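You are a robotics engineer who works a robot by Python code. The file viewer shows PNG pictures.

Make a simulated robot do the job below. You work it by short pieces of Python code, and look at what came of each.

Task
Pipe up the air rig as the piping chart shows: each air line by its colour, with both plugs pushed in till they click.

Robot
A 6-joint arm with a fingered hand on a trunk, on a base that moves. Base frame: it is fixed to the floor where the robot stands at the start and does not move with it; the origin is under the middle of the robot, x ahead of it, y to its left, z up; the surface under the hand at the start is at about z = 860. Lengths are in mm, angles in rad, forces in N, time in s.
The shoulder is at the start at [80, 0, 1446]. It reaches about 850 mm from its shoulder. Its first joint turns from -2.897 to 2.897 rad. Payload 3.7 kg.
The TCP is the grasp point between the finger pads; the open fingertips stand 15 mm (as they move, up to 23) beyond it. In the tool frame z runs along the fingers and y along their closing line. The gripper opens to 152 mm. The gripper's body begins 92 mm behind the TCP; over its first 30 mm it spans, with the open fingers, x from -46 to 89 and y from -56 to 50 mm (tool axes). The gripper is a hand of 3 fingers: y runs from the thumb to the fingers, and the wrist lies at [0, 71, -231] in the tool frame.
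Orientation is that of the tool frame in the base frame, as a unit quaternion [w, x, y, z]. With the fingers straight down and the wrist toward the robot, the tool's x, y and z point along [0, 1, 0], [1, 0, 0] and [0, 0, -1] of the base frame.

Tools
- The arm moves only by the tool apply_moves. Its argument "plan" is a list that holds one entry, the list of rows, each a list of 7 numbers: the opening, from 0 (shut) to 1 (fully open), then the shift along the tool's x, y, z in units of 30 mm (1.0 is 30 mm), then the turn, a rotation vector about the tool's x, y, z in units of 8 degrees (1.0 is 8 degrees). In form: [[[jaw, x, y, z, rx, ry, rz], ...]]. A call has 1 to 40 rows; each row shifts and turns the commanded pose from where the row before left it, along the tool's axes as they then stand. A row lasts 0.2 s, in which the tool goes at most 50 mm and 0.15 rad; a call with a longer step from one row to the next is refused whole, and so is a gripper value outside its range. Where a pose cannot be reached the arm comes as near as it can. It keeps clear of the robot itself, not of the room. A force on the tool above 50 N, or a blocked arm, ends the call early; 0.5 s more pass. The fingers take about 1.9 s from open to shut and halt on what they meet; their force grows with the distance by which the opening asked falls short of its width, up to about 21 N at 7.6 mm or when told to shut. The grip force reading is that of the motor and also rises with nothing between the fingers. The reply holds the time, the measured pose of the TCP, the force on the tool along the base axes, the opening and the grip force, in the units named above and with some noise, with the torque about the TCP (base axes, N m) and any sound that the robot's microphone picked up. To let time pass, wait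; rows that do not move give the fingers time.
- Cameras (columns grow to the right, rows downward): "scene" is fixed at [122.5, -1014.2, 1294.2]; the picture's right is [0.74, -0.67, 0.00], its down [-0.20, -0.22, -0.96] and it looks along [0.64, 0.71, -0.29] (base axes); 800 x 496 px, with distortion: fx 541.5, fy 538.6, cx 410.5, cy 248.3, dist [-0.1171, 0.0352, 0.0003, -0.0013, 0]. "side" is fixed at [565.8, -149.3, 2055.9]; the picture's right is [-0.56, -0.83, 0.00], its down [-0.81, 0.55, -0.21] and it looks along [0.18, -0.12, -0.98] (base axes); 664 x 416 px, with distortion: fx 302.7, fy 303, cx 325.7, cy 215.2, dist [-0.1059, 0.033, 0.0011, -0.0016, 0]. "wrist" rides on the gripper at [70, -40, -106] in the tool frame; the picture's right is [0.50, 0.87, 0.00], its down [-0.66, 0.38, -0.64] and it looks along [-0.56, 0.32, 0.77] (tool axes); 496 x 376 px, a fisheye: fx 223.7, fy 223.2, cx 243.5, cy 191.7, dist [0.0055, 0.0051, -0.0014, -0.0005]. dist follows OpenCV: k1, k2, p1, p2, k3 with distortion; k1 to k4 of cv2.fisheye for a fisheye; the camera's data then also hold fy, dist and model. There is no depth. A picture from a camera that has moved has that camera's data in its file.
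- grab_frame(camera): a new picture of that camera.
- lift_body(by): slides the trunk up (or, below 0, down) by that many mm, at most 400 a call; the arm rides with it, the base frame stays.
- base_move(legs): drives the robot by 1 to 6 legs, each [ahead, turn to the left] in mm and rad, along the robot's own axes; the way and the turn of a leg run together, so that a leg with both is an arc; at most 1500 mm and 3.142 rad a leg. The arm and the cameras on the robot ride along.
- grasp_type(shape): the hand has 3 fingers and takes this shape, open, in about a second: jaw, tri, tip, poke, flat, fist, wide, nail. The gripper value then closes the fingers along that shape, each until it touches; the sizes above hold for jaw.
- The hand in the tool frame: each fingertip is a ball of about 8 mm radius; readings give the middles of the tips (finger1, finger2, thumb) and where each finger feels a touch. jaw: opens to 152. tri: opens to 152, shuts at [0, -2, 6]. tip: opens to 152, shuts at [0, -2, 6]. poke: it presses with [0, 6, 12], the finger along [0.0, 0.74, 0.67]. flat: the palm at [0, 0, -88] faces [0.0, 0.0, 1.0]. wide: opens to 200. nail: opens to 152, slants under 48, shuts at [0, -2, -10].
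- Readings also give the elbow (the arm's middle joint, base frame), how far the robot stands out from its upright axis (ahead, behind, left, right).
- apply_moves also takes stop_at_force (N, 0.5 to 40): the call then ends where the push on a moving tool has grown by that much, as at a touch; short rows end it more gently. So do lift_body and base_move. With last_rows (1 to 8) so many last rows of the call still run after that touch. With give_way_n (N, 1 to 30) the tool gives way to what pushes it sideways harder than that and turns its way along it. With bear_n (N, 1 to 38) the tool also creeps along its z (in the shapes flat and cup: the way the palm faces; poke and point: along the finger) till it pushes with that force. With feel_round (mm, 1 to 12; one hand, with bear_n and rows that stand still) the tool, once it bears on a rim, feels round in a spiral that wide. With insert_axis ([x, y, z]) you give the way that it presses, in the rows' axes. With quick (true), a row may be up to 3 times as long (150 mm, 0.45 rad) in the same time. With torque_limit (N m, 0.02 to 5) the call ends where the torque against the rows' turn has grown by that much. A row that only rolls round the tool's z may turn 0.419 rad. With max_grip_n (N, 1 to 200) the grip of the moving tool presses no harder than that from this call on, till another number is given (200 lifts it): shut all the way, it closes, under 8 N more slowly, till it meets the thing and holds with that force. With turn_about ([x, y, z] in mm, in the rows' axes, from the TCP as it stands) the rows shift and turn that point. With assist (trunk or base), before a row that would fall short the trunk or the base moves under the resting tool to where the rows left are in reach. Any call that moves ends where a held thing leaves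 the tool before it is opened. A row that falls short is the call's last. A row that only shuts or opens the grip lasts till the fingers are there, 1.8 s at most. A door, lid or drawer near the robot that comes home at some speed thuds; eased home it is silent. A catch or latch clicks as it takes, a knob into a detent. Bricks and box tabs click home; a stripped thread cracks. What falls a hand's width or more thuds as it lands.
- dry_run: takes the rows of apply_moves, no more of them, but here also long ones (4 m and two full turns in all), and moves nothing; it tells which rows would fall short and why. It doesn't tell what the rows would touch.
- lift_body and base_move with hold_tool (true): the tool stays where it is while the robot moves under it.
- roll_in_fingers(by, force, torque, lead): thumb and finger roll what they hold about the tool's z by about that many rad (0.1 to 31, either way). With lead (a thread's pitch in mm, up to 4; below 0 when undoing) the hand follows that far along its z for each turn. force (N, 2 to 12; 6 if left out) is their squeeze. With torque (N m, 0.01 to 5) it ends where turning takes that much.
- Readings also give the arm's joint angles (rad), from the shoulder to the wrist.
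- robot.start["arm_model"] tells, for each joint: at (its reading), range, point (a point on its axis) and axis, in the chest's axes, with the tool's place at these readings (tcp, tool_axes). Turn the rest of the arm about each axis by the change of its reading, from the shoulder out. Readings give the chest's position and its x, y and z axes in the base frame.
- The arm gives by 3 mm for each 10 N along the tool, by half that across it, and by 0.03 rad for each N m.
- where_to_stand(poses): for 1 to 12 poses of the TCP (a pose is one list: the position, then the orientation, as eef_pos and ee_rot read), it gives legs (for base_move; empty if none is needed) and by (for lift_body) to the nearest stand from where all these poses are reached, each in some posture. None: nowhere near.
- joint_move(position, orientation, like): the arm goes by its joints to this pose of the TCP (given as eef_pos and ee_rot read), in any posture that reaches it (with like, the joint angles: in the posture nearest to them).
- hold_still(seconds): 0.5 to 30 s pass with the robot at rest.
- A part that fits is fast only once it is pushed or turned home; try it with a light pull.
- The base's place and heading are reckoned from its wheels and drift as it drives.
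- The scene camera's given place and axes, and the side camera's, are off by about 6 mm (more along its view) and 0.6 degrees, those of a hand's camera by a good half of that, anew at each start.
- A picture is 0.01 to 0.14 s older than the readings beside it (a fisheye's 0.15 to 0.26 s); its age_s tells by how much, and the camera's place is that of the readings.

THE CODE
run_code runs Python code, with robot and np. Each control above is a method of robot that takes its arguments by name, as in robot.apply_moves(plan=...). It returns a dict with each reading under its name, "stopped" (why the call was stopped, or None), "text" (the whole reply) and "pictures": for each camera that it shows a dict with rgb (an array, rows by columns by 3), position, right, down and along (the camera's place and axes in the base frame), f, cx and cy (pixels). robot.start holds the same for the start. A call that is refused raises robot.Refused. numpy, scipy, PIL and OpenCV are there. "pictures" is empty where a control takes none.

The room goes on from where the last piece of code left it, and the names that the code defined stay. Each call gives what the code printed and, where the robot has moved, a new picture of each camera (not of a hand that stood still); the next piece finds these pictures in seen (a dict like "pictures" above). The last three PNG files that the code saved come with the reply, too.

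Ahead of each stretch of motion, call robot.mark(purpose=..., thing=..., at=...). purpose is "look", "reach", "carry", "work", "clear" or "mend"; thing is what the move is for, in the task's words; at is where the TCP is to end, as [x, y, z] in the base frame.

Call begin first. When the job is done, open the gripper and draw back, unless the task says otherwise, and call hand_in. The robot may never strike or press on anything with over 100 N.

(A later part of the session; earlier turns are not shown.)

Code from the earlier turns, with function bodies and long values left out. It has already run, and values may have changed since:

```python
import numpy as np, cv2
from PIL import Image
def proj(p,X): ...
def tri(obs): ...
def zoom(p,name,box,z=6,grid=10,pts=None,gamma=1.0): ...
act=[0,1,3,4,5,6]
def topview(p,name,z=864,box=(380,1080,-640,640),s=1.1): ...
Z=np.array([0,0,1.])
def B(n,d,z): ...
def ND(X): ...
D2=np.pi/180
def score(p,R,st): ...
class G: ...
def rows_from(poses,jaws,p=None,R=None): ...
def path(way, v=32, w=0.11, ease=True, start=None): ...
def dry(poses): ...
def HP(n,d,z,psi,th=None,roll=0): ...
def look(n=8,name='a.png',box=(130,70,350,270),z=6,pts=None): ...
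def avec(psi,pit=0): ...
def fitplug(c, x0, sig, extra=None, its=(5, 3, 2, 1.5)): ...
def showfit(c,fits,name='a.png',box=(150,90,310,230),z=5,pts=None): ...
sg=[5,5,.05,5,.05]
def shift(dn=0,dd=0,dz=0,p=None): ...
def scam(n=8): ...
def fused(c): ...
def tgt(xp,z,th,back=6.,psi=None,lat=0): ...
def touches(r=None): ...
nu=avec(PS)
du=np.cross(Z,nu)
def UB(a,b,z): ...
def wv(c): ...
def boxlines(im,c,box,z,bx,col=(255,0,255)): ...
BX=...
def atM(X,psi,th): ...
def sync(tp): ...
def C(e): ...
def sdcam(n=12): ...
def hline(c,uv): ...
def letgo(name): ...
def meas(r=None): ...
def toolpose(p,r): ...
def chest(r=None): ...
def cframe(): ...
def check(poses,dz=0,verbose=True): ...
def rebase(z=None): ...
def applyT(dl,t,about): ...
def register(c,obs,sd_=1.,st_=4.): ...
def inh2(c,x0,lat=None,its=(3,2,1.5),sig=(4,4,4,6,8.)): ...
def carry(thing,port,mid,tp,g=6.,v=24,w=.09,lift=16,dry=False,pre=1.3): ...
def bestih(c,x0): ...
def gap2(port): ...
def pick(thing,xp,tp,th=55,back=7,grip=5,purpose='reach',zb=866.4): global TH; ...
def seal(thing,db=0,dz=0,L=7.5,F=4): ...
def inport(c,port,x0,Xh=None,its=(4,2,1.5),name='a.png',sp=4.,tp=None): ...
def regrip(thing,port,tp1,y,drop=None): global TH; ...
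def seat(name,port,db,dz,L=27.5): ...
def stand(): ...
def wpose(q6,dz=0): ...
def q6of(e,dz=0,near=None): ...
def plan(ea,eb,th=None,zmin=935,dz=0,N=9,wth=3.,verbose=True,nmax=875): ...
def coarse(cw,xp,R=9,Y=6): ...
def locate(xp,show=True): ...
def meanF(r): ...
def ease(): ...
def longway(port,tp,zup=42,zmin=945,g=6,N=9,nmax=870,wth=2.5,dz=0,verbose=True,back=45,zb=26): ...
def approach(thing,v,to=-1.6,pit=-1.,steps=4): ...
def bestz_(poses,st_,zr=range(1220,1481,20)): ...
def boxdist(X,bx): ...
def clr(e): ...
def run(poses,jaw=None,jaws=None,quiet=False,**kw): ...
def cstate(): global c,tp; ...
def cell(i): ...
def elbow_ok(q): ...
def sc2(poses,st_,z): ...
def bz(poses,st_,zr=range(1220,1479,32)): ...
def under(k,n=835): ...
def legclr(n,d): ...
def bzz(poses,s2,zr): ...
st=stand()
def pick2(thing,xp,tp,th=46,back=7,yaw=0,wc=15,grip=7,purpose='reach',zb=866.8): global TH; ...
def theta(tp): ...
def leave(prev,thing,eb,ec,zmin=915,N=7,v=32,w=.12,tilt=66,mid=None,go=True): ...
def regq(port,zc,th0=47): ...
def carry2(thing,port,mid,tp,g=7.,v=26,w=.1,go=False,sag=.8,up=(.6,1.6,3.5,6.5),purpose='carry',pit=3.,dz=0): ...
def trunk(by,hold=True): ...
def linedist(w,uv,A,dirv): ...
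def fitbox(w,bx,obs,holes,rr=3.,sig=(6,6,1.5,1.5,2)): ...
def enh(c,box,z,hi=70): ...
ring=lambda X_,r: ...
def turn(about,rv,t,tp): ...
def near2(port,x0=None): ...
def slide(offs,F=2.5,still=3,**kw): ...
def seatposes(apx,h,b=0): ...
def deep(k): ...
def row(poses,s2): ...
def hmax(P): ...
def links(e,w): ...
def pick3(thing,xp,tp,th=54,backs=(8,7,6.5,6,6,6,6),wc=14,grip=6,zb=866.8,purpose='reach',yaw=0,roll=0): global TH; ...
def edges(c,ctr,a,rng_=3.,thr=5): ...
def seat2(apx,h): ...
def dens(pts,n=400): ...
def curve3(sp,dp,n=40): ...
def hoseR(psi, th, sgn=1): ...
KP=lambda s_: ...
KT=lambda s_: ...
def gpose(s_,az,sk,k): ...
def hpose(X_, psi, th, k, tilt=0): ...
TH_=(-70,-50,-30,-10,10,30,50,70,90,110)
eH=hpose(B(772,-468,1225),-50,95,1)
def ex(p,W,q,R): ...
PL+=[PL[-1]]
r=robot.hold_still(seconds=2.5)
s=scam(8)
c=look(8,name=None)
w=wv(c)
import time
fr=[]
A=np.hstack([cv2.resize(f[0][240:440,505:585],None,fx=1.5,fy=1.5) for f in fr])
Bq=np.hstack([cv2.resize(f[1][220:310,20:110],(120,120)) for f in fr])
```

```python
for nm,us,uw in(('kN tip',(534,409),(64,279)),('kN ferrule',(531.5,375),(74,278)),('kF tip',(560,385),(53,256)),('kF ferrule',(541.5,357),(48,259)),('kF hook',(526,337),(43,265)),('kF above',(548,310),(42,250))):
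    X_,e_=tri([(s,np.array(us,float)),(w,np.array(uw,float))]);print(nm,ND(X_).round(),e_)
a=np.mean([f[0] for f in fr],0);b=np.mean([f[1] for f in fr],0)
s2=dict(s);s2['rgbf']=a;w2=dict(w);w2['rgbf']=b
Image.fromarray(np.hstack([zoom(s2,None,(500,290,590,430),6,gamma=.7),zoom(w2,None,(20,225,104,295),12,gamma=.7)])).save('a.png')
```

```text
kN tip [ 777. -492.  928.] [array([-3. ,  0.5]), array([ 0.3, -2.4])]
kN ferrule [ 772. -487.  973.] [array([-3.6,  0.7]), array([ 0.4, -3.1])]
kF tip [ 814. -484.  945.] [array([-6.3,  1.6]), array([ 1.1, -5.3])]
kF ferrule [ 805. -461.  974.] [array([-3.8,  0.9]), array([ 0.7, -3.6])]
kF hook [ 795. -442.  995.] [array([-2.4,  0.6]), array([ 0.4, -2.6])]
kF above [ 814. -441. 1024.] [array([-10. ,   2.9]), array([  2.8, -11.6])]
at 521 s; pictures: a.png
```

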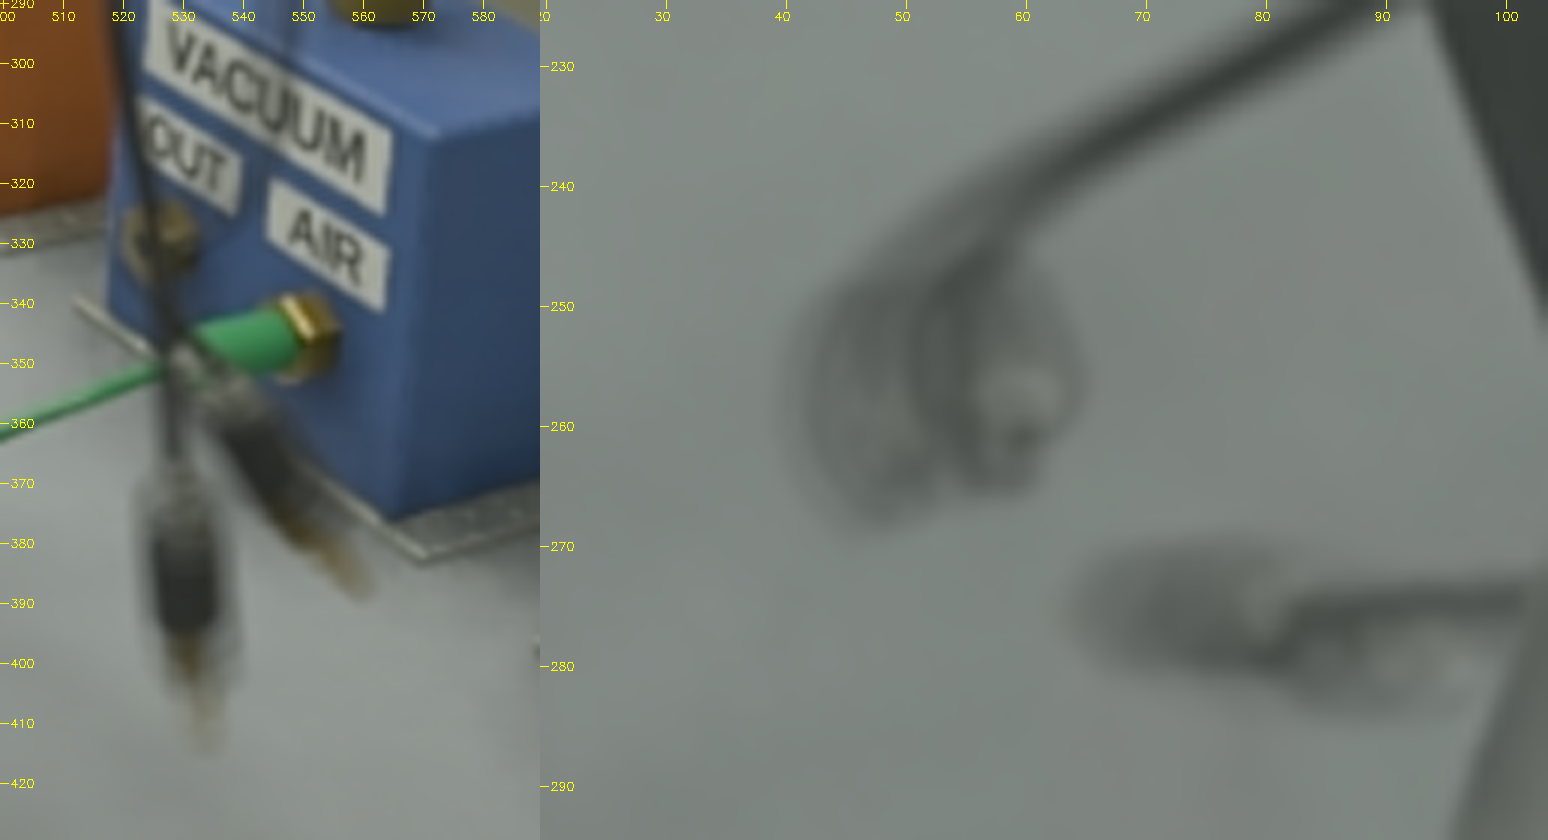

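```python
for nm,us,uw in(('kN tip',(532,406),(70,276)),('kN ferrule',(529.5,373),(84,276.5)),('kF tip',(555,383),(56,253)),('kF ferrule',(536,354),(53,259)),('kF hook',(524,337),(50,265))):
    X_,e_=tri([(s,np.array(us,float)),(w,np.array(uw,float))]);print(nm,ND(X_).round(),e_)
for psi in(-35,-50):
  a_=np.array([np.cos(psi*D2),np.sin(psi*D2)]);c0=np.array([772,-468.]);print(psi,TH_[3:])
  for b,z in((0,1165),(15,1130),(60,1085),(120,1020),(180,960),(225,915),(250,895)):
    X_=(*(c0-a_*b),z);ms=[max(-1,sc2([hpose(B(*X_),-50,th,1)],st,1473.8)) for th in TH_[3:]];th=TH_[3:][int(np.argmax(ms))]
    print('  ',np.round(X_),' '.join('%5.2f'%m for m in ms),score(*hpose(B(*X_),-50,th,1),(*st,1473.8))[1][act].round(1))
```

```text
kN tip [ 774. -498.  937.] [array([ 0.3, -0.1]), array([-0. ,  0.2])]
kN ferrule [ 766. -496.  982.] [array([-0.8,  0.2]), array([ 0.1, -0.7])]
kF tip [ 811. -485.  950.] [array([-2.1,  0.6]), array([ 0.3, -1.8])]
kF ferrule [ 799. -462.  981.] [array([-0.9,  0.2]), array([ 0.1, -0.9])]
kF hook [ 791. -448.  999.] [array([-0.7,  0.2]), array([ 0.1, -0.7])]
-35 (-10, 10, 30, 50, 70, 90, 110)
   [ 772. -468. 1165.] -0.55 -0.49 -0.35 -0.07  0.19  0.35  0.34 [ 1.2 -0.3  2.2  1.  -1.2  0.2]
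   [ 760. -459. 1130.] -0.53 -0.47 -0.30  0.01  0.25  0.33  0.34 [ 1.3 -0.3  1.8  1.6 -1.  -0.7]
   [ 723. -434. 1085.] -0.55 -0.46 -0.25  0.09  0.31  0.42  0.44 [ 1.4 -0.4  1.7  1.6 -1.2 -0.9]
   [ 674. -399. 1020.] -0.53 -0.40 -0.15  0.18  0.43  0.51  0.50 [ 1.8 -0.5  1.8  1.3 -1.5 -0.6]
   [ 625. -365.  960.] -0.47 -0.31 -0.06  0.17  0.22  0.17  0.18 [ 2.1 -0.5  1.9  0.9 -1.8 -0.6]
   [ 588. -339.  915.] -0.40 -0.22  0.00  0.12  0.08  0.05 -1.00 [ 2.1 -0.5  1.9  0.6 -1.9 -0.4]
   [ 567. -325.  895.] -0.36 -0.18  0.01  0.08  0.03  0.05 -1.00 [ 2.3 -0.4  1.8  0.5 -1.9 -0.6]
-50 (-10, 10, 30, 50, 70, 90, 110)
   [ 772. -468. 1165.] -0.55 -0.49 -0.35 -0.07  0.19  0.35  0.34 [ 1.2 -0.3  2.2  1.  -1.2  0.2]
   [ 762. -457. 1130.] -0.53 -0.46 -0.29  0.02  0.24  0.31  0.33 [ 1.2 -0.3  1.8  1.6 -1.  -0.7]
   [ 733. -422. 1085.] -0.53 -0.44 -0.23  0.13  0.29  0.31  0.35 [ 1.4 -0.4  1.7  1.7 -1.1 -0.9]
   [ 695. -376. 1020.] -0.49 -0.35 -0.08  0.27  0.44  0.62  0.62 [ 1.6 -0.4  1.4  1.6 -1.4 -1.2]
   [ 656. -330.  960.] -0.41 -0.22  0.08  0.36  0.36  0.21  0.20 [ 1.5 -0.6  2.2  0.7 -1.6  0.1]
   [ 627. -296.  915.] -0.31 -0.10  0.19  0.29  0.08 -0.05 -1.00 [ 1.9 -0.6  2.   0.7 -1.7 -0.3]
   [ 611. -276.  895.] -0.26 -0.04  0.21  0.19 -0.04 -0.26 -1.00 [ 1.5 -0.6  2.1  0.5 -1.8  0.3]
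at 521 s; pictures: none, as the robot has not moved
```

```python
a_=np.array([np.cos(-48*D2),np.sin(-48*D2)]);c0=np.array([772,-468.])
Wl=[hpose(B(*(c0-a_*b),860+z),-50,th,1) for b,z,th in((1,335,93),(5,305,90),(19,282,87),(46,257,82),(90,218,74),(140,172,65),(190,122,55),(235,78,44),(262,48,37))]
P1=path(Wl[:4],v=14,w=.06);P2=path(Wl[4:],v=22,w=.08,start=P1[-1]);P=P1+P2+[P2[-1]];o=check(P);print(o[:,6].round(2),o[:,0].round(2));print(hmax(P))
d_=robot.dry_run(plan=[rows_from(P,[0]*len(P))])['text'];print(d_)
if 'every row is in reach' in d_:
    robot.mark(purpose='mend',thing='black air line: lay it down straight',at=list(map(float,P[-1][0])))
    r=run(P);s=scam(10);sd=sdcam(10)
    a=topview(sd,None,z=G.zp,box=(540,960,-620,-200),s=1.9);b=topview(s,None,z=G.zp,box=(540,960,-620,-200),s=1.9);Image.fromarray(np.hstack([a,b])).save('a.png')
```

```text
rows 30 min margin 0.13 min elbow z 1134.0 min q4 2.09 max dq 0.06 end [ 1.89 -0.61  2.09  0.51 -1.87 -0.12]
[0.23 0.24 0.27 0.3  0.32 0.34 0.35 0.35 0.34 0.34 0.33 0.33 0.32 0.32 0.31 0.3  0.3  0.31 0.31 0.32 0.33 0.29 0.25 0.21 0.18 0.15 0.14 0.13 0.13
 0.13] [1.22 1.22 1.22 1.23 1.23 1.23 1.24 1.26 1.27 1.29 1.31 1.31 1.32 1.34 1.38 1.42 1.46 1.51 1.56 1.62 1.67 1.72 1.77 1.81 1.84 1.86 1.88 1.89 1.89
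 1.89]
('max n', array([800., 777., 631., 755., 795., 754., 722.]), 'min z', array([ 880.,  995., 1058.,  943.,  914.,  963.,  914.]))
every row is in reach
fingertips at the last pose, as now bent (base frame): [[486.0, -456.0, 913.0], [479.0, -449.0, 907.0], [488.0, -445.0, 906.0]]
t 531.5 stop None ND [ 597.45 -273.77  913.6 ] err [ 1.93 -1.86  3.2 ] 0.009 F [-0.13  0.38 -0.1 ] w 0.1 5.7 tips [[6.6, 4.3, 6.5], [-4.4, 2.5, 5.8], [0.3, -6.9, 6.5]] q [1.857, -0.604, 0.0, 2.103, 0.518, -1.869, -0.089] chest z 1472.5
   > joints allow a turn about the tool's z of: [0.698, -1.222]
at 532 s; pictures: scene, wrist, side, a.png
```

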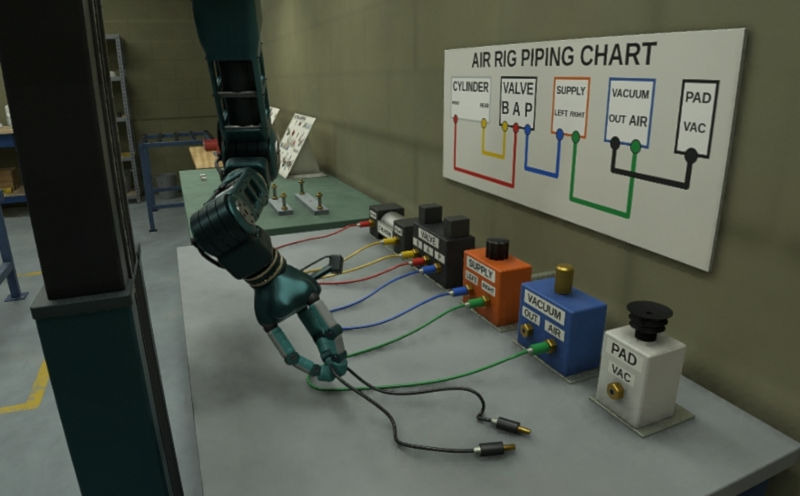

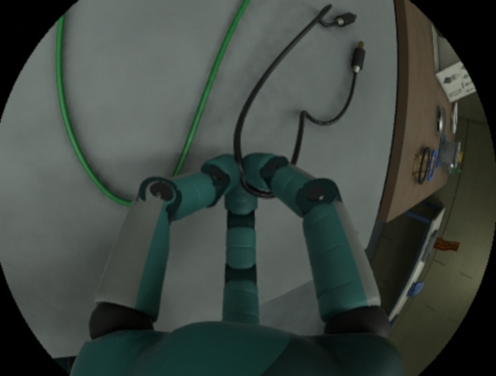

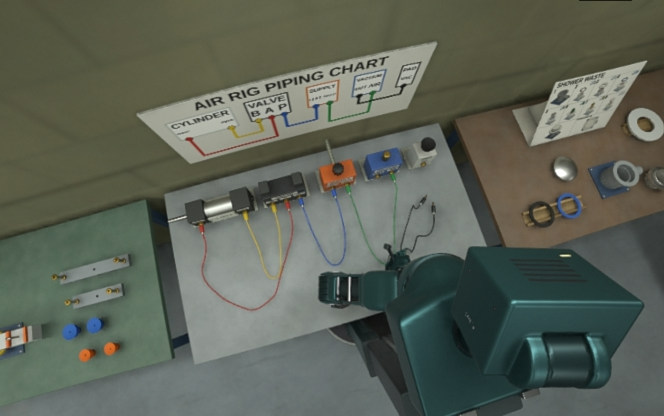

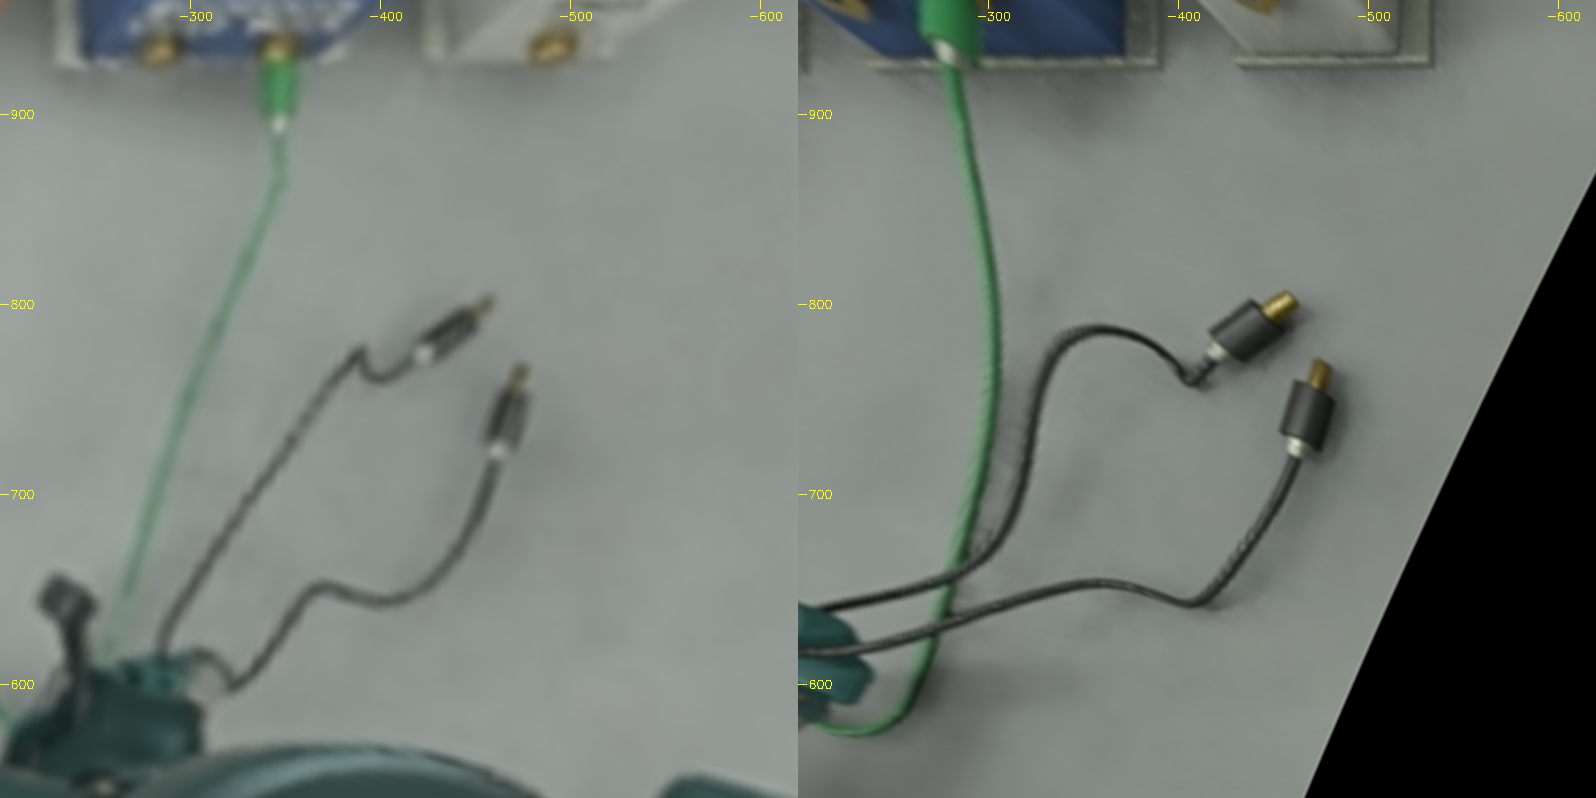

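```python
p0=G.p.copy();z_=G.R[:,2];dn_=np.array([0,0,-1.])
E=[(p0+Z*-6,G.R),(p0+Z*-12,G.R),(p0+Z*-14,G.R),(p0+Z*-14-z_*6,G.R),(p0+Z*-12-z_*18,G.R),(p0+Z*-8-z_*32,G.R),(p0+Z*-4-z_*42,G.R)]
o=check(E);d_=robot.dry_run(plan=[rows_from(E,[0]*len(E))])['text'];print(d_.split('\n')[0])
if 'every row is in reach' in d_:
    robot.mark(purpose='clear',thing='black air line',at=list(map(float,E[-1][0])))
    r=run(E,jaws=[0,30/152]+[30/152]*5);s=scam(10);sd=sdcam(10)
    a=topview(sd,None,z=G.zp,box=(540,960,-620,-200),s=1.9);b=topview(s,None,z=G.zp,box=(540,960,-620,-200),s=1.9);Image.fromarray(np.hstack([a,b])).save('a.png')
    x0=coarse(s,[784,-437,G.zp,-48,0],R=6,Y=9);fF=fitplug(s,x0,sg,its=(2,1.5,1.5));x0=coarse(s,[742,-468,G.zp,-17,0],R=6,Y=9);fN=fitplug(s,x0,sg,its=(2,1.5,1.5));print(fF[0],fN[0]);showfit(s,[fF,fN],'b.png',(440,380,545,470),9)
```

```text
rows 7 min margin -0.06 min elbow z 1172.0 min q4 2.03 max dq 0.09 end [ 2.15 -0.65  2.22  0.41 -2.07 -0.34]
would fall short: row 7 (row 7: joint 5 at its end (1 is at the shoulder); short by 8.0 mm and 0.0 rad; another posture of the arm reaches the last pose; with assist the robot looks for a place from which the rows are in reach)
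at 532 s; pictures: scene, wrist, side
```

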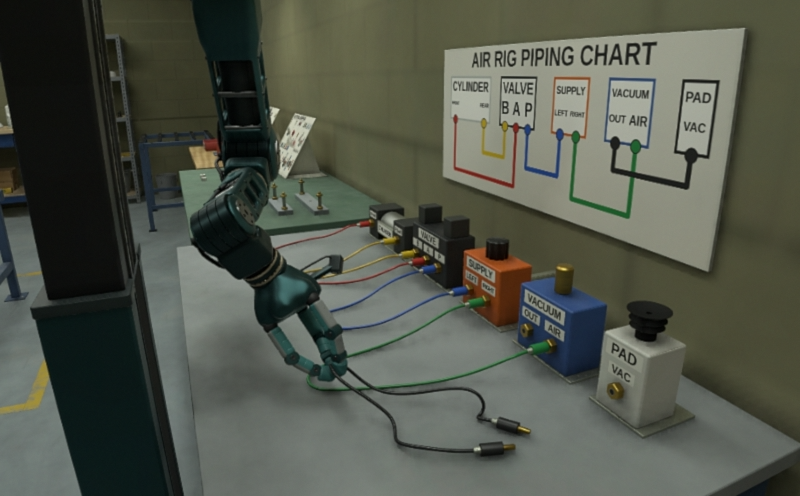

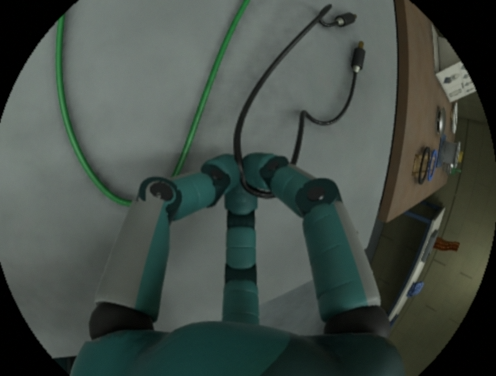

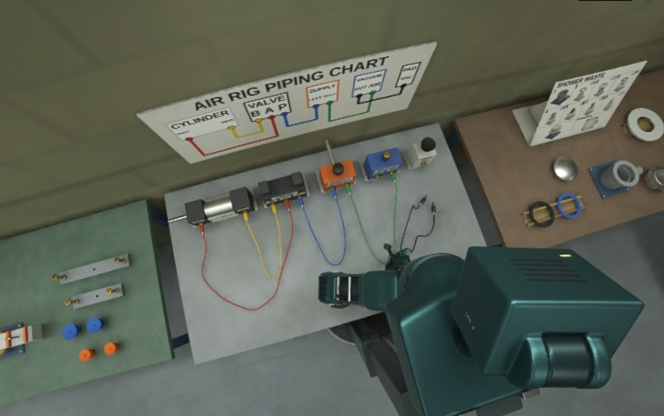

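```python
E=[(p0+Z*-7,G.R),(p0+Z*-15,G.R),(p0+Z*-20,G.R),(p0+Z*-21-z_*3,G.R),(p0+Z*-20-z_*11,G.R),(p0+Z*-18-z_*20,G.R),(p0+Z*-16-z_*24,G.R)]
o=check(E);d_=robot.dry_run(plan=[rows_from(E,[0]*len(E))])['text'];print(d_.split('\n')[0])
if 'every row is in reach' in d_:
    robot.mark(purpose='clear',thing='black air line',at=list(map(float,E[-1][0])))
    r=run(E,jaws=[0,0]+[30/152]*5);s=scam(10);sd=sdcam(10)
    a=topview(sd,None,z=G.zp,box=(540,960,-620,-200),s=1.9);b=topview(s,None,z=G.zp,box=(540,960,-620,-200),s=1.9);Image.fromarray(np.hstack([a,b])).save('a.png')
    x0=coarse(s,[784,-437,G.zp,-48,0],R=6,Y=9);fF=fitplug(s,x0,sg,its=(2,1.5,1.5));x0=coarse(s,[742,-468,G.zp,-17,0],R=6,Y=9);fN=fitplug(s,x0,sg,its=(2,1.5,1.5));print(fF[0],fN[0]);showfit(s,[fF,fN],'b.png',(440,380,545,470),9)
```

```text
rows 7 min margin 0.07 min elbow z 1171.0 min q4 2.01 max dq 0.06 end [ 2.03 -0.63  2.11  0.45 -1.94 -0.25]
every row is in reach
t 533.2 stop None ND [ 586.96 -263.34  917.8 ] err [ 0.72 -2.49  4.24] 0.01 F [-0.63 -0.63  0.3 ] w 29.1 0.1 tips [[20.5, 12.1, 5.9], [-20.0, 11.3, 6.3], [-0.3, -24.1, 7.3]] q [2.018, -0.625, 0.0, 2.124, 0.457, -1.941, -0.239] chest z 1472.5
   > joints allow a turn about the tool's z of: [0.175, -1.222]
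[ 785.94 -437.39  866.93  -54.61   -0.  ] [ 743.83 -465.12  866.93  -20.58   -0.  ]
at 533 s; pictures: scene, wrist, side, a.png, b.png
```

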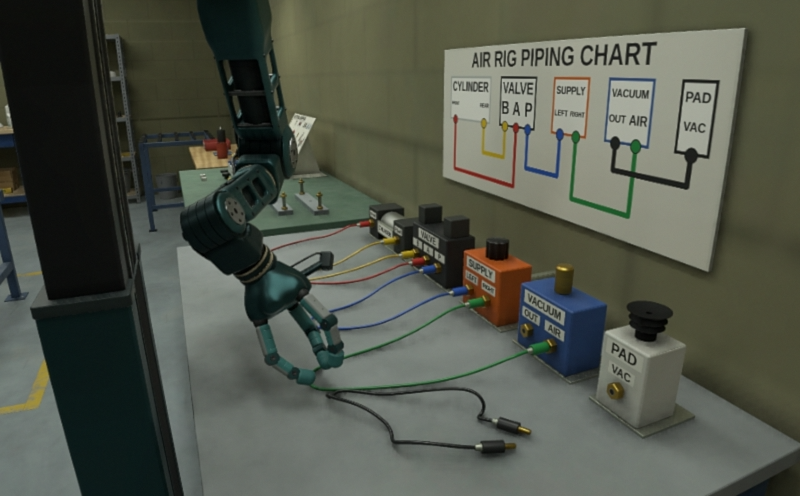

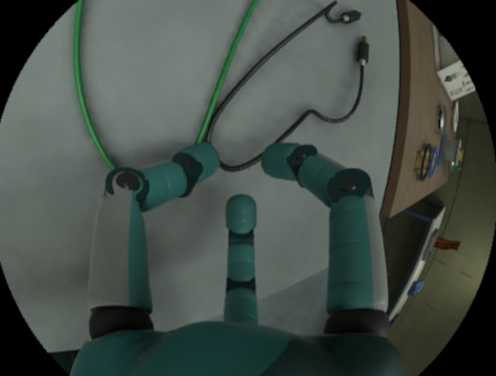

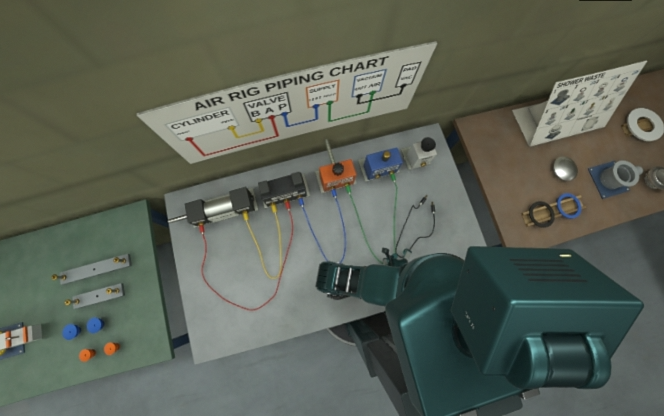

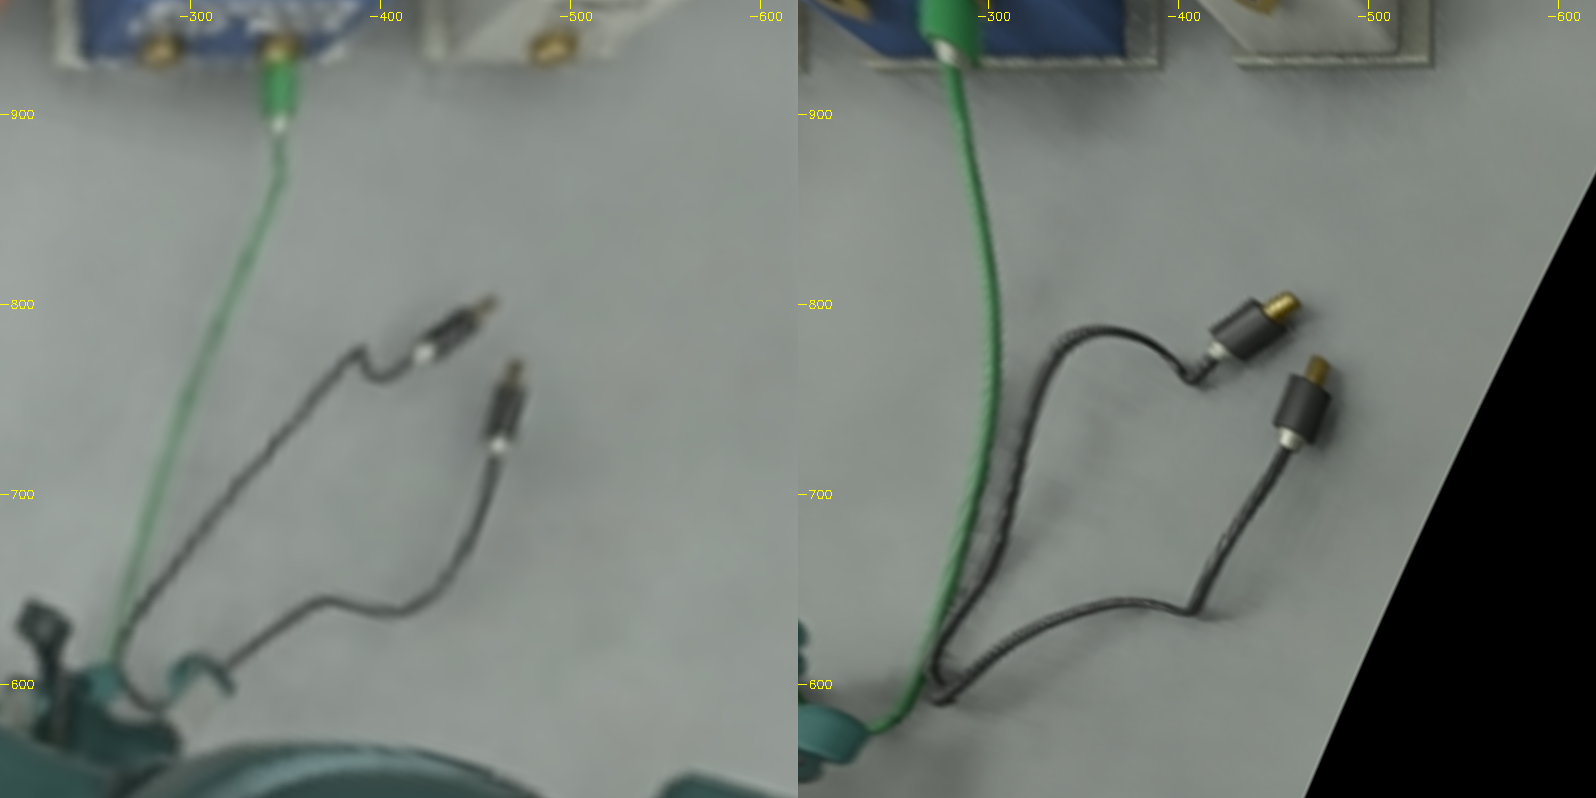

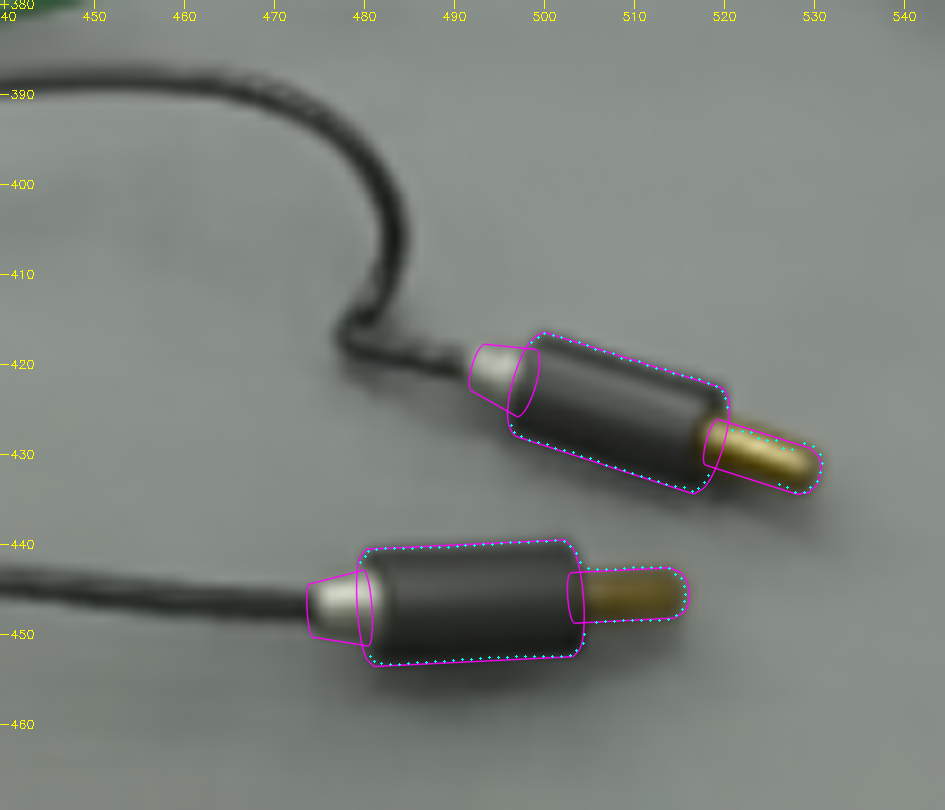

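```python
TH=52*D2;xF=fF[0].copy();xN=fN[0].copy();G.p,G.R=meas()
way=[HP(625,-295,925,-51,43),HP(700,-355,938,-53,49),tgt(xF,915,52,16),tgt(xF,892,52,9),tgt(xF,877.5,52,8)]
P=path(way,v=28,w=.1);P+=[P[-1]];o=check(P);d_=robot.dry_run(plan=[rows_from(P,[0]*len(P))])['text'];print(d_.split('\n')[0])
if 'every row is in reach' in d_:
    robot.mark(purpose='reach',thing='first black plug',at=list(map(float,way[-1][0])))
    r=run(P,jaw=25);xp,tp,cw=locate(xF,show=True)
```

```text
rows 15 min margin 0.08 min elbow z 1131.0 min q4 1.58 max dq 0.17 end [ 0.98 -0.15  1.58  0.71 -1.06  0.5 ]
every row is in reach
t 536.5 stop None ND [ 780.96 -431.13  888.1 ] err [-1.09  0.78 -0.78] 0.007 F [ 0.09 -0.92  0.7 ] w 24.7 0.0 tips [[17.5, 10.0, 5.9], [-18.2, 9.8, 6.3], [0.7, -20.8, 6.2]] q [0.976, -0.147, 0.0, 1.573, 0.714, -1.061, 0.499] chest z 1472.5
   > joints allow a turn about the tool's z of: [1.571, -4.363]
plug [ 784.09 -438.02  866.93  -54.51    0.  ] from pinch: ahead 8.4 left -1.9 up -9.8
at 537 s; pictures: scene, wrist, side, a.png
```

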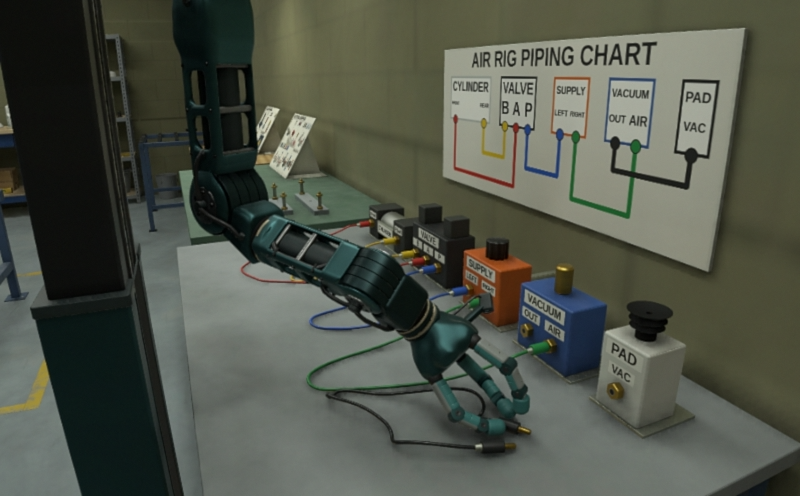

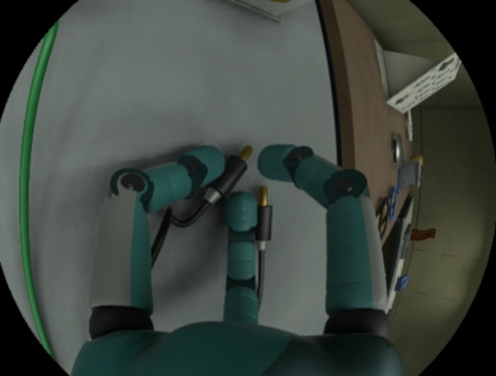

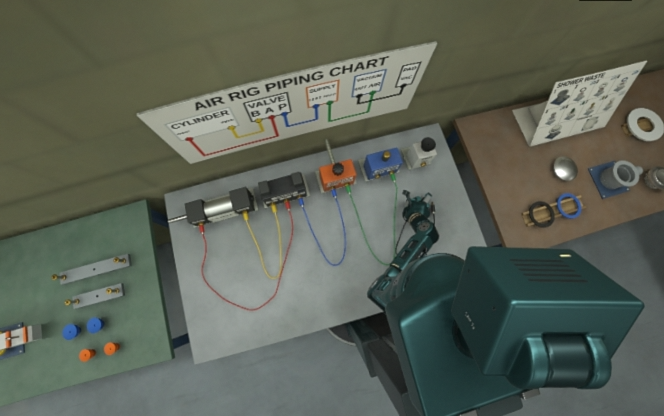

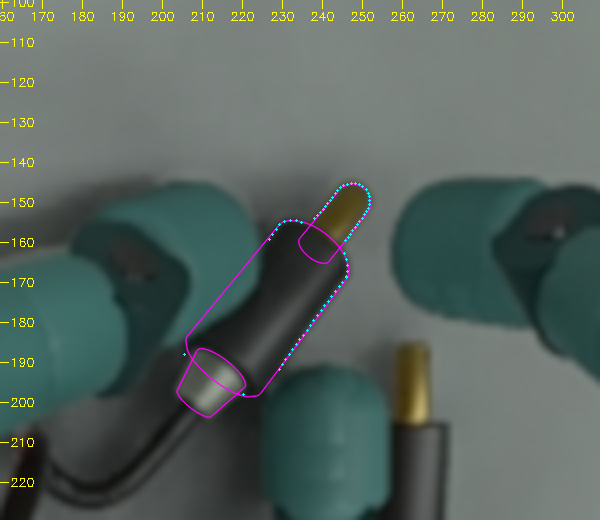

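```python
ih,tp=pick3('first black plug',xp,tp,th=52,backs=(7.5,6.5,6,5.7,5.7,5.7,5.7),wc=14,grip=6,zb=867.0);print(touches())
```

```text
stop None ['mean force: [-0.54, 0.65, 4.32]'] w 19.2 6.1 r [ 9.6 16.1 14.3] [1.7 4.8 4.6] q [0.974, -0.131, 0.0, 1.517, 0.723, -1.025, 0.466]
ref [ 782.63 -433.41  866.96] in hand [ 5.68 -1.56 -0.29 -1.95 -1.59] +- [0.47 0.29 0.44 0.73 1.16] -> axis z 866.69 pitch -1.4 tips [[8.5, -0.5, 17.9], [-0.3, -13.5, 1.5], [0.5, 12.4, 2.9]] touch [None, [0.0, -8.5, 1.5], [1.2, 7.4, -0.9]]
[None, array([ 0.01, -8.53,  1.47]), array([ 1.2 ,  7.44, -0.9 ])]
at 539 s; pictures: scene, wrist, side, a.png
```

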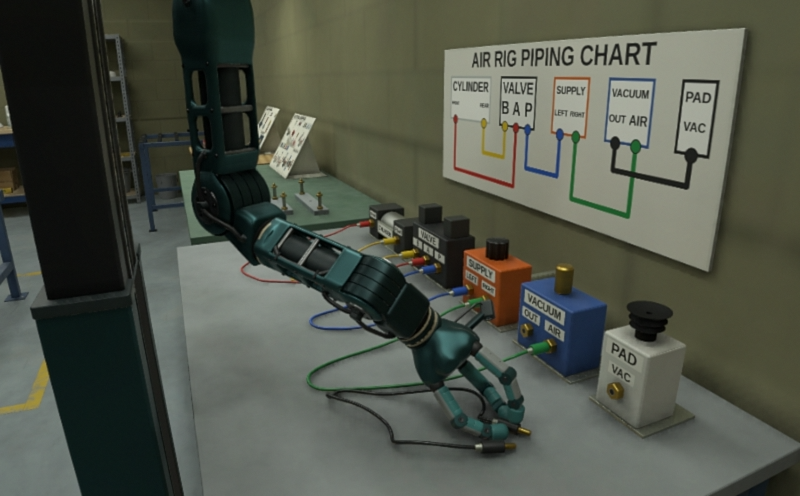

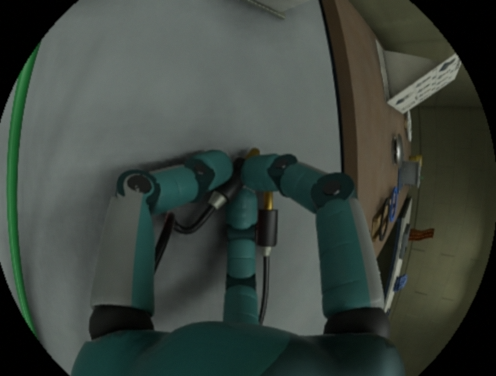

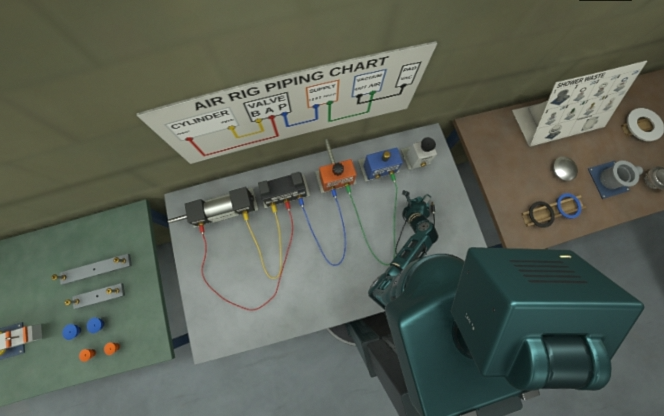

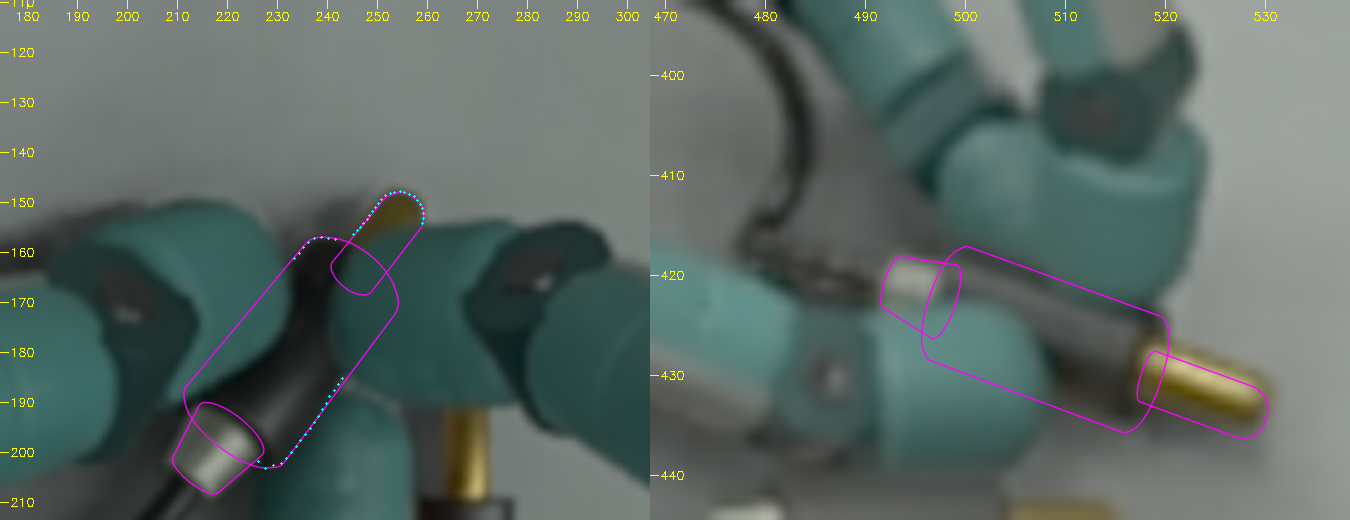

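```python
apex=UB(12,-350,974.3);CUP=UB(47,-390,974.3)
def cupclr(e):
    U=np.array([.866,.5,0]);pts=[(10.5,3.5),(27,-12),(50,-42)];L=[U*r_+np.array([0,0,z_]) for r_,z_ in pts]
    W_=np.array([e[0]+e[1]@(p*(1-t)+q*t) for p,q in zip(L,L[1:]) for t in np.linspace(0,1,8)])-CUP;rr=np.hypot(W_[:,0],W_[:,1])
    return round(float(min(np.hypot(np.clip(rr-R_,0,None),np.clip(np.abs(W_[:,2]-zc)-h,0,None)).min() for R_,zc,h in((30,41,3),(23,25,12),(14,6,7)))-8.5),1)
for h in(-30,-35,-40):
    hp=G.psi/D2+h;ac=avec(hp*D2);lc=np.cross(Z,ac);Mx=apex.copy();Mx[2]=0
    E=[atM(Mx+ac*b-lc*2+Z*(974.3+z),hp,t) for b,z,t in((-12,17,52),(1,9,51),(0,5,62),(-2.5,-2,74))];tip=Mx+ac*(1+7.5+30)-lc*3-CUP
    print(h,[cupclr(e) for e in E],[clr(e).get('vac') for e in E],'pin to stem %.1f'%(np.hypot(*tip[:2])-14-2),row(E,st))
hp=G.psi/D2-32;ac=avec(hp*D2);lc=np.cross(Z,ac);apt=apex.copy()
sync(tp);G.off=G.off+Z*1.0
P0=[shift(0,0,z) for z in(.7,1.6,3,5,8)]
eh=atM(Mx-ac*14-lc*1.5+Z*993,hp,52)
way=[HP(790,-432,895,-53,52),HP(825,-425,945,-45,52),HP(872,-416,982,-35,52),eh]
P=P0+path([C(e) for e in way],v=20,w=.08,start=P0[-1]);P+=[P[-1]];o=check(P);print(o[:,6].round(2));dry(P);print([clr(e) for e in P[-8::2]])
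```

```text
-30 [16.0, 4.0, 10.4, 20.3] [None, (17.9, 4), (11.0, 4), (10.6, 4)] pin to stem 2.4  0.02  0.12  0.22  0.33  0.41  0.48
-35 [16.3, 3.9, 10.5, 20.5] [(26.8, 4), (14.8, 4), (6.1, 4), (4.7, 4)] pin to stem 0.3  0.07  0.17  0.28  0.39  0.48  0.55
-40 [16.5, 3.9, 10.6, 20.7] [(23.2, 4), (12.5, 4), (1.6, 4), (-1.3, 4)] pin to stem -1.1  0.11  0.22  0.34  0.46  0.55  0.62
rows 19 min margin 0.49 min elbow z 1131.0 min q4 1.52 max dq 0.07 end [ 0.81  0.18  1.65  0.7  -1.52  0.57]
[0.98 0.97 0.97 0.96 0.95 0.94 0.9  0.83 0.77 0.71 0.65 0.59 0.54 0.5  0.49 0.49 0.49 0.49 0.49]
every row is in reach
fingertips at the last pose, as now bent (base frame): [[743.0, -703.0, 1009.0], [727.0, -705.0, 994.0], [748.0, -688.0, 994.0]]
[{}, {}, {'pad': (9.9, 0)}, {'pad': (2.8, 0)}]
at 539 s; pictures: scene, wrist, side
```

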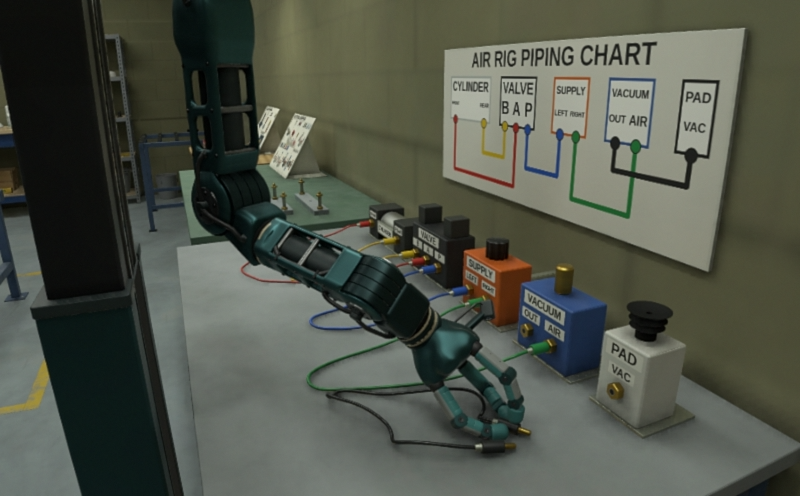

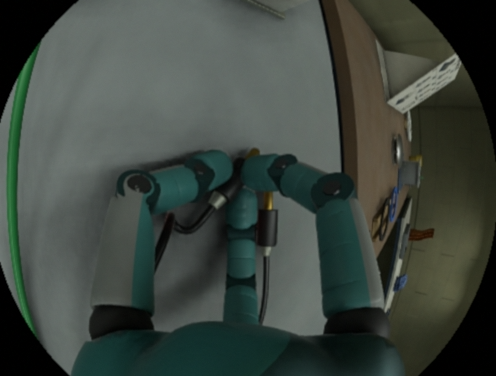

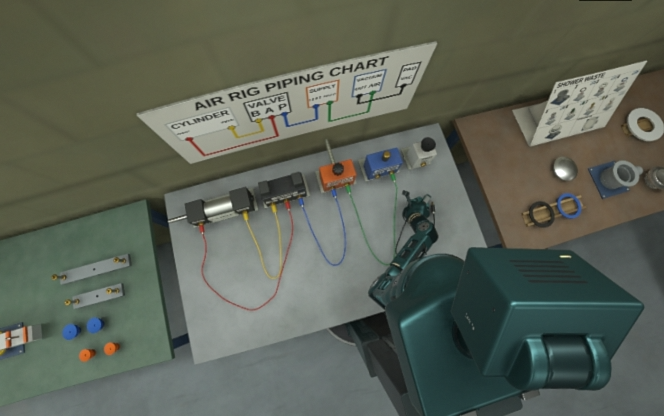

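```python
hp=G.psi/D2-28;ac=avec(hp*D2);lc=np.cross(Z,ac)
eh=atM(Mx-ac*16-lc*1.5+Z*992,hp,52)
way=[HP(790,-432,895,-53,52),HP(825,-426,945,-43,52),HP(872,-418,982,-32,52),eh]
P=P0+path([C(e) for e in way],v=20,w=.08,start=P0[-1]);P+=[P[-1]];o=check(P)
robot.mark(purpose='carry',thing='first black plug, to seat it in the fingers',at=list(map(float,eh[0])))
r=run(P[:5]);c=look(10,name=None);cc,f,t_=inh2(c,G.ih,its=(3,2,1.5),sig=(2.,2,3,3,5.));print(f[0],touches(),t_.round(1).tolist())
ok=f[0][2]>-3 and abs(f[0][4])<10 and r['grip_force']>2
if ok:
    G.ih=f[0];r=run(P[5:]);G.ih=cstate();print(touches())
    w=wv(c);box=np.array((150,50,340,230));im=zoom(w,None,box,5.5,gamma=.7);boxlines(im,w,box,5.5,BX['pad'],(255,255,0))
    t=np.linspace(0,2*np.pi,50)
    for R_,z in((14,0),(23,17),(23,28),(30,42)):cv2.polylines(im,[((proj(w,CUP+Z*z+R_*(np.outer(np.cos(t),nu)+np.outer(np.sin(t),du)))-box[:2]+.5)*5.5*16).astype(np.int32)],True,(255,0,255),1,cv2.LINE_AA,4)
    Image.fromarray(im).save('a.png')
else: showfit(cc,[f],'b.png',(190,130,290,215),7)
```

```text
rows 19 min margin 0.43 min elbow z 1131.0 min q4 1.52 max dq 0.08 end [ 0.84  0.19  1.62  0.73 -1.57  0.49]
t 540.3 stop None ND [ 782.9  -436.07  884.5 ] err [-0.04 -1.53 -2.61] 0.006 F [ 0.51  0.06 -1.2 ] w 18.7 3.0 tips [[12.0, 7.5, 4.1], [-14.3, 7.3, 4.8], [0.3, -17.2, 6.2]] q [0.976, -0.133, 0.0, 1.546, 0.712, -1.049, 0.487] chest z 1473.0
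   > touch: [-, [-11.2, 2.1, 6.8], [-4.1, -12.2, 7.1]]
   > joints allow a turn about the tool's z of: [1.571, -4.189]
[ 6.   -0.97 -1.12 -1.66  1.46] [None, array([ 1.31, -7.42,  0.37]), array([ 0.93,  8.52, -0.6 ])] [[13.2, -0.5, 20.0], [-0.3, -13.5, 1.5], [1.0, 15.0, 1.0]]
t 543.5 stop None ND [ 917.85 -431.16 1003.  ] err [ 0.69 -0.49 -1.37] 0.008 F [1.01 0.12 0.1 ] w 17.8 3.4 tips [[10.9, 7.3, 4.5], [-13.9, 7.9, 5.7], [0.3, -17.2, 6.2]] q [0.84, 0.202, 0.0, 1.606, 0.726, -1.569, 0.496] chest z 1473.0
   > touch: [-, [-11.7, 1.5, 6.5], [-4.3, -11.5, 6.9]]
   > joints allow a turn about the tool's z of: [2.269, -3.665]
[ 6.49 -1.22 -1.44 -4.15  5.15] tips mid-apex: along -15.2 left -2.1 up 17.6 plug z 989.7 pitch 4.8 [[12.9, -0.9, 18.9], [0.8, -13.8, 1.5], [1.0, 15.0, 1.0]]
[None, array([ 0.62, -7.15, -0.02]), array([ 0.88,  7.81, -0.34])]
at 544 s; pictures: scene, wrist, side, b.png, a.png
```

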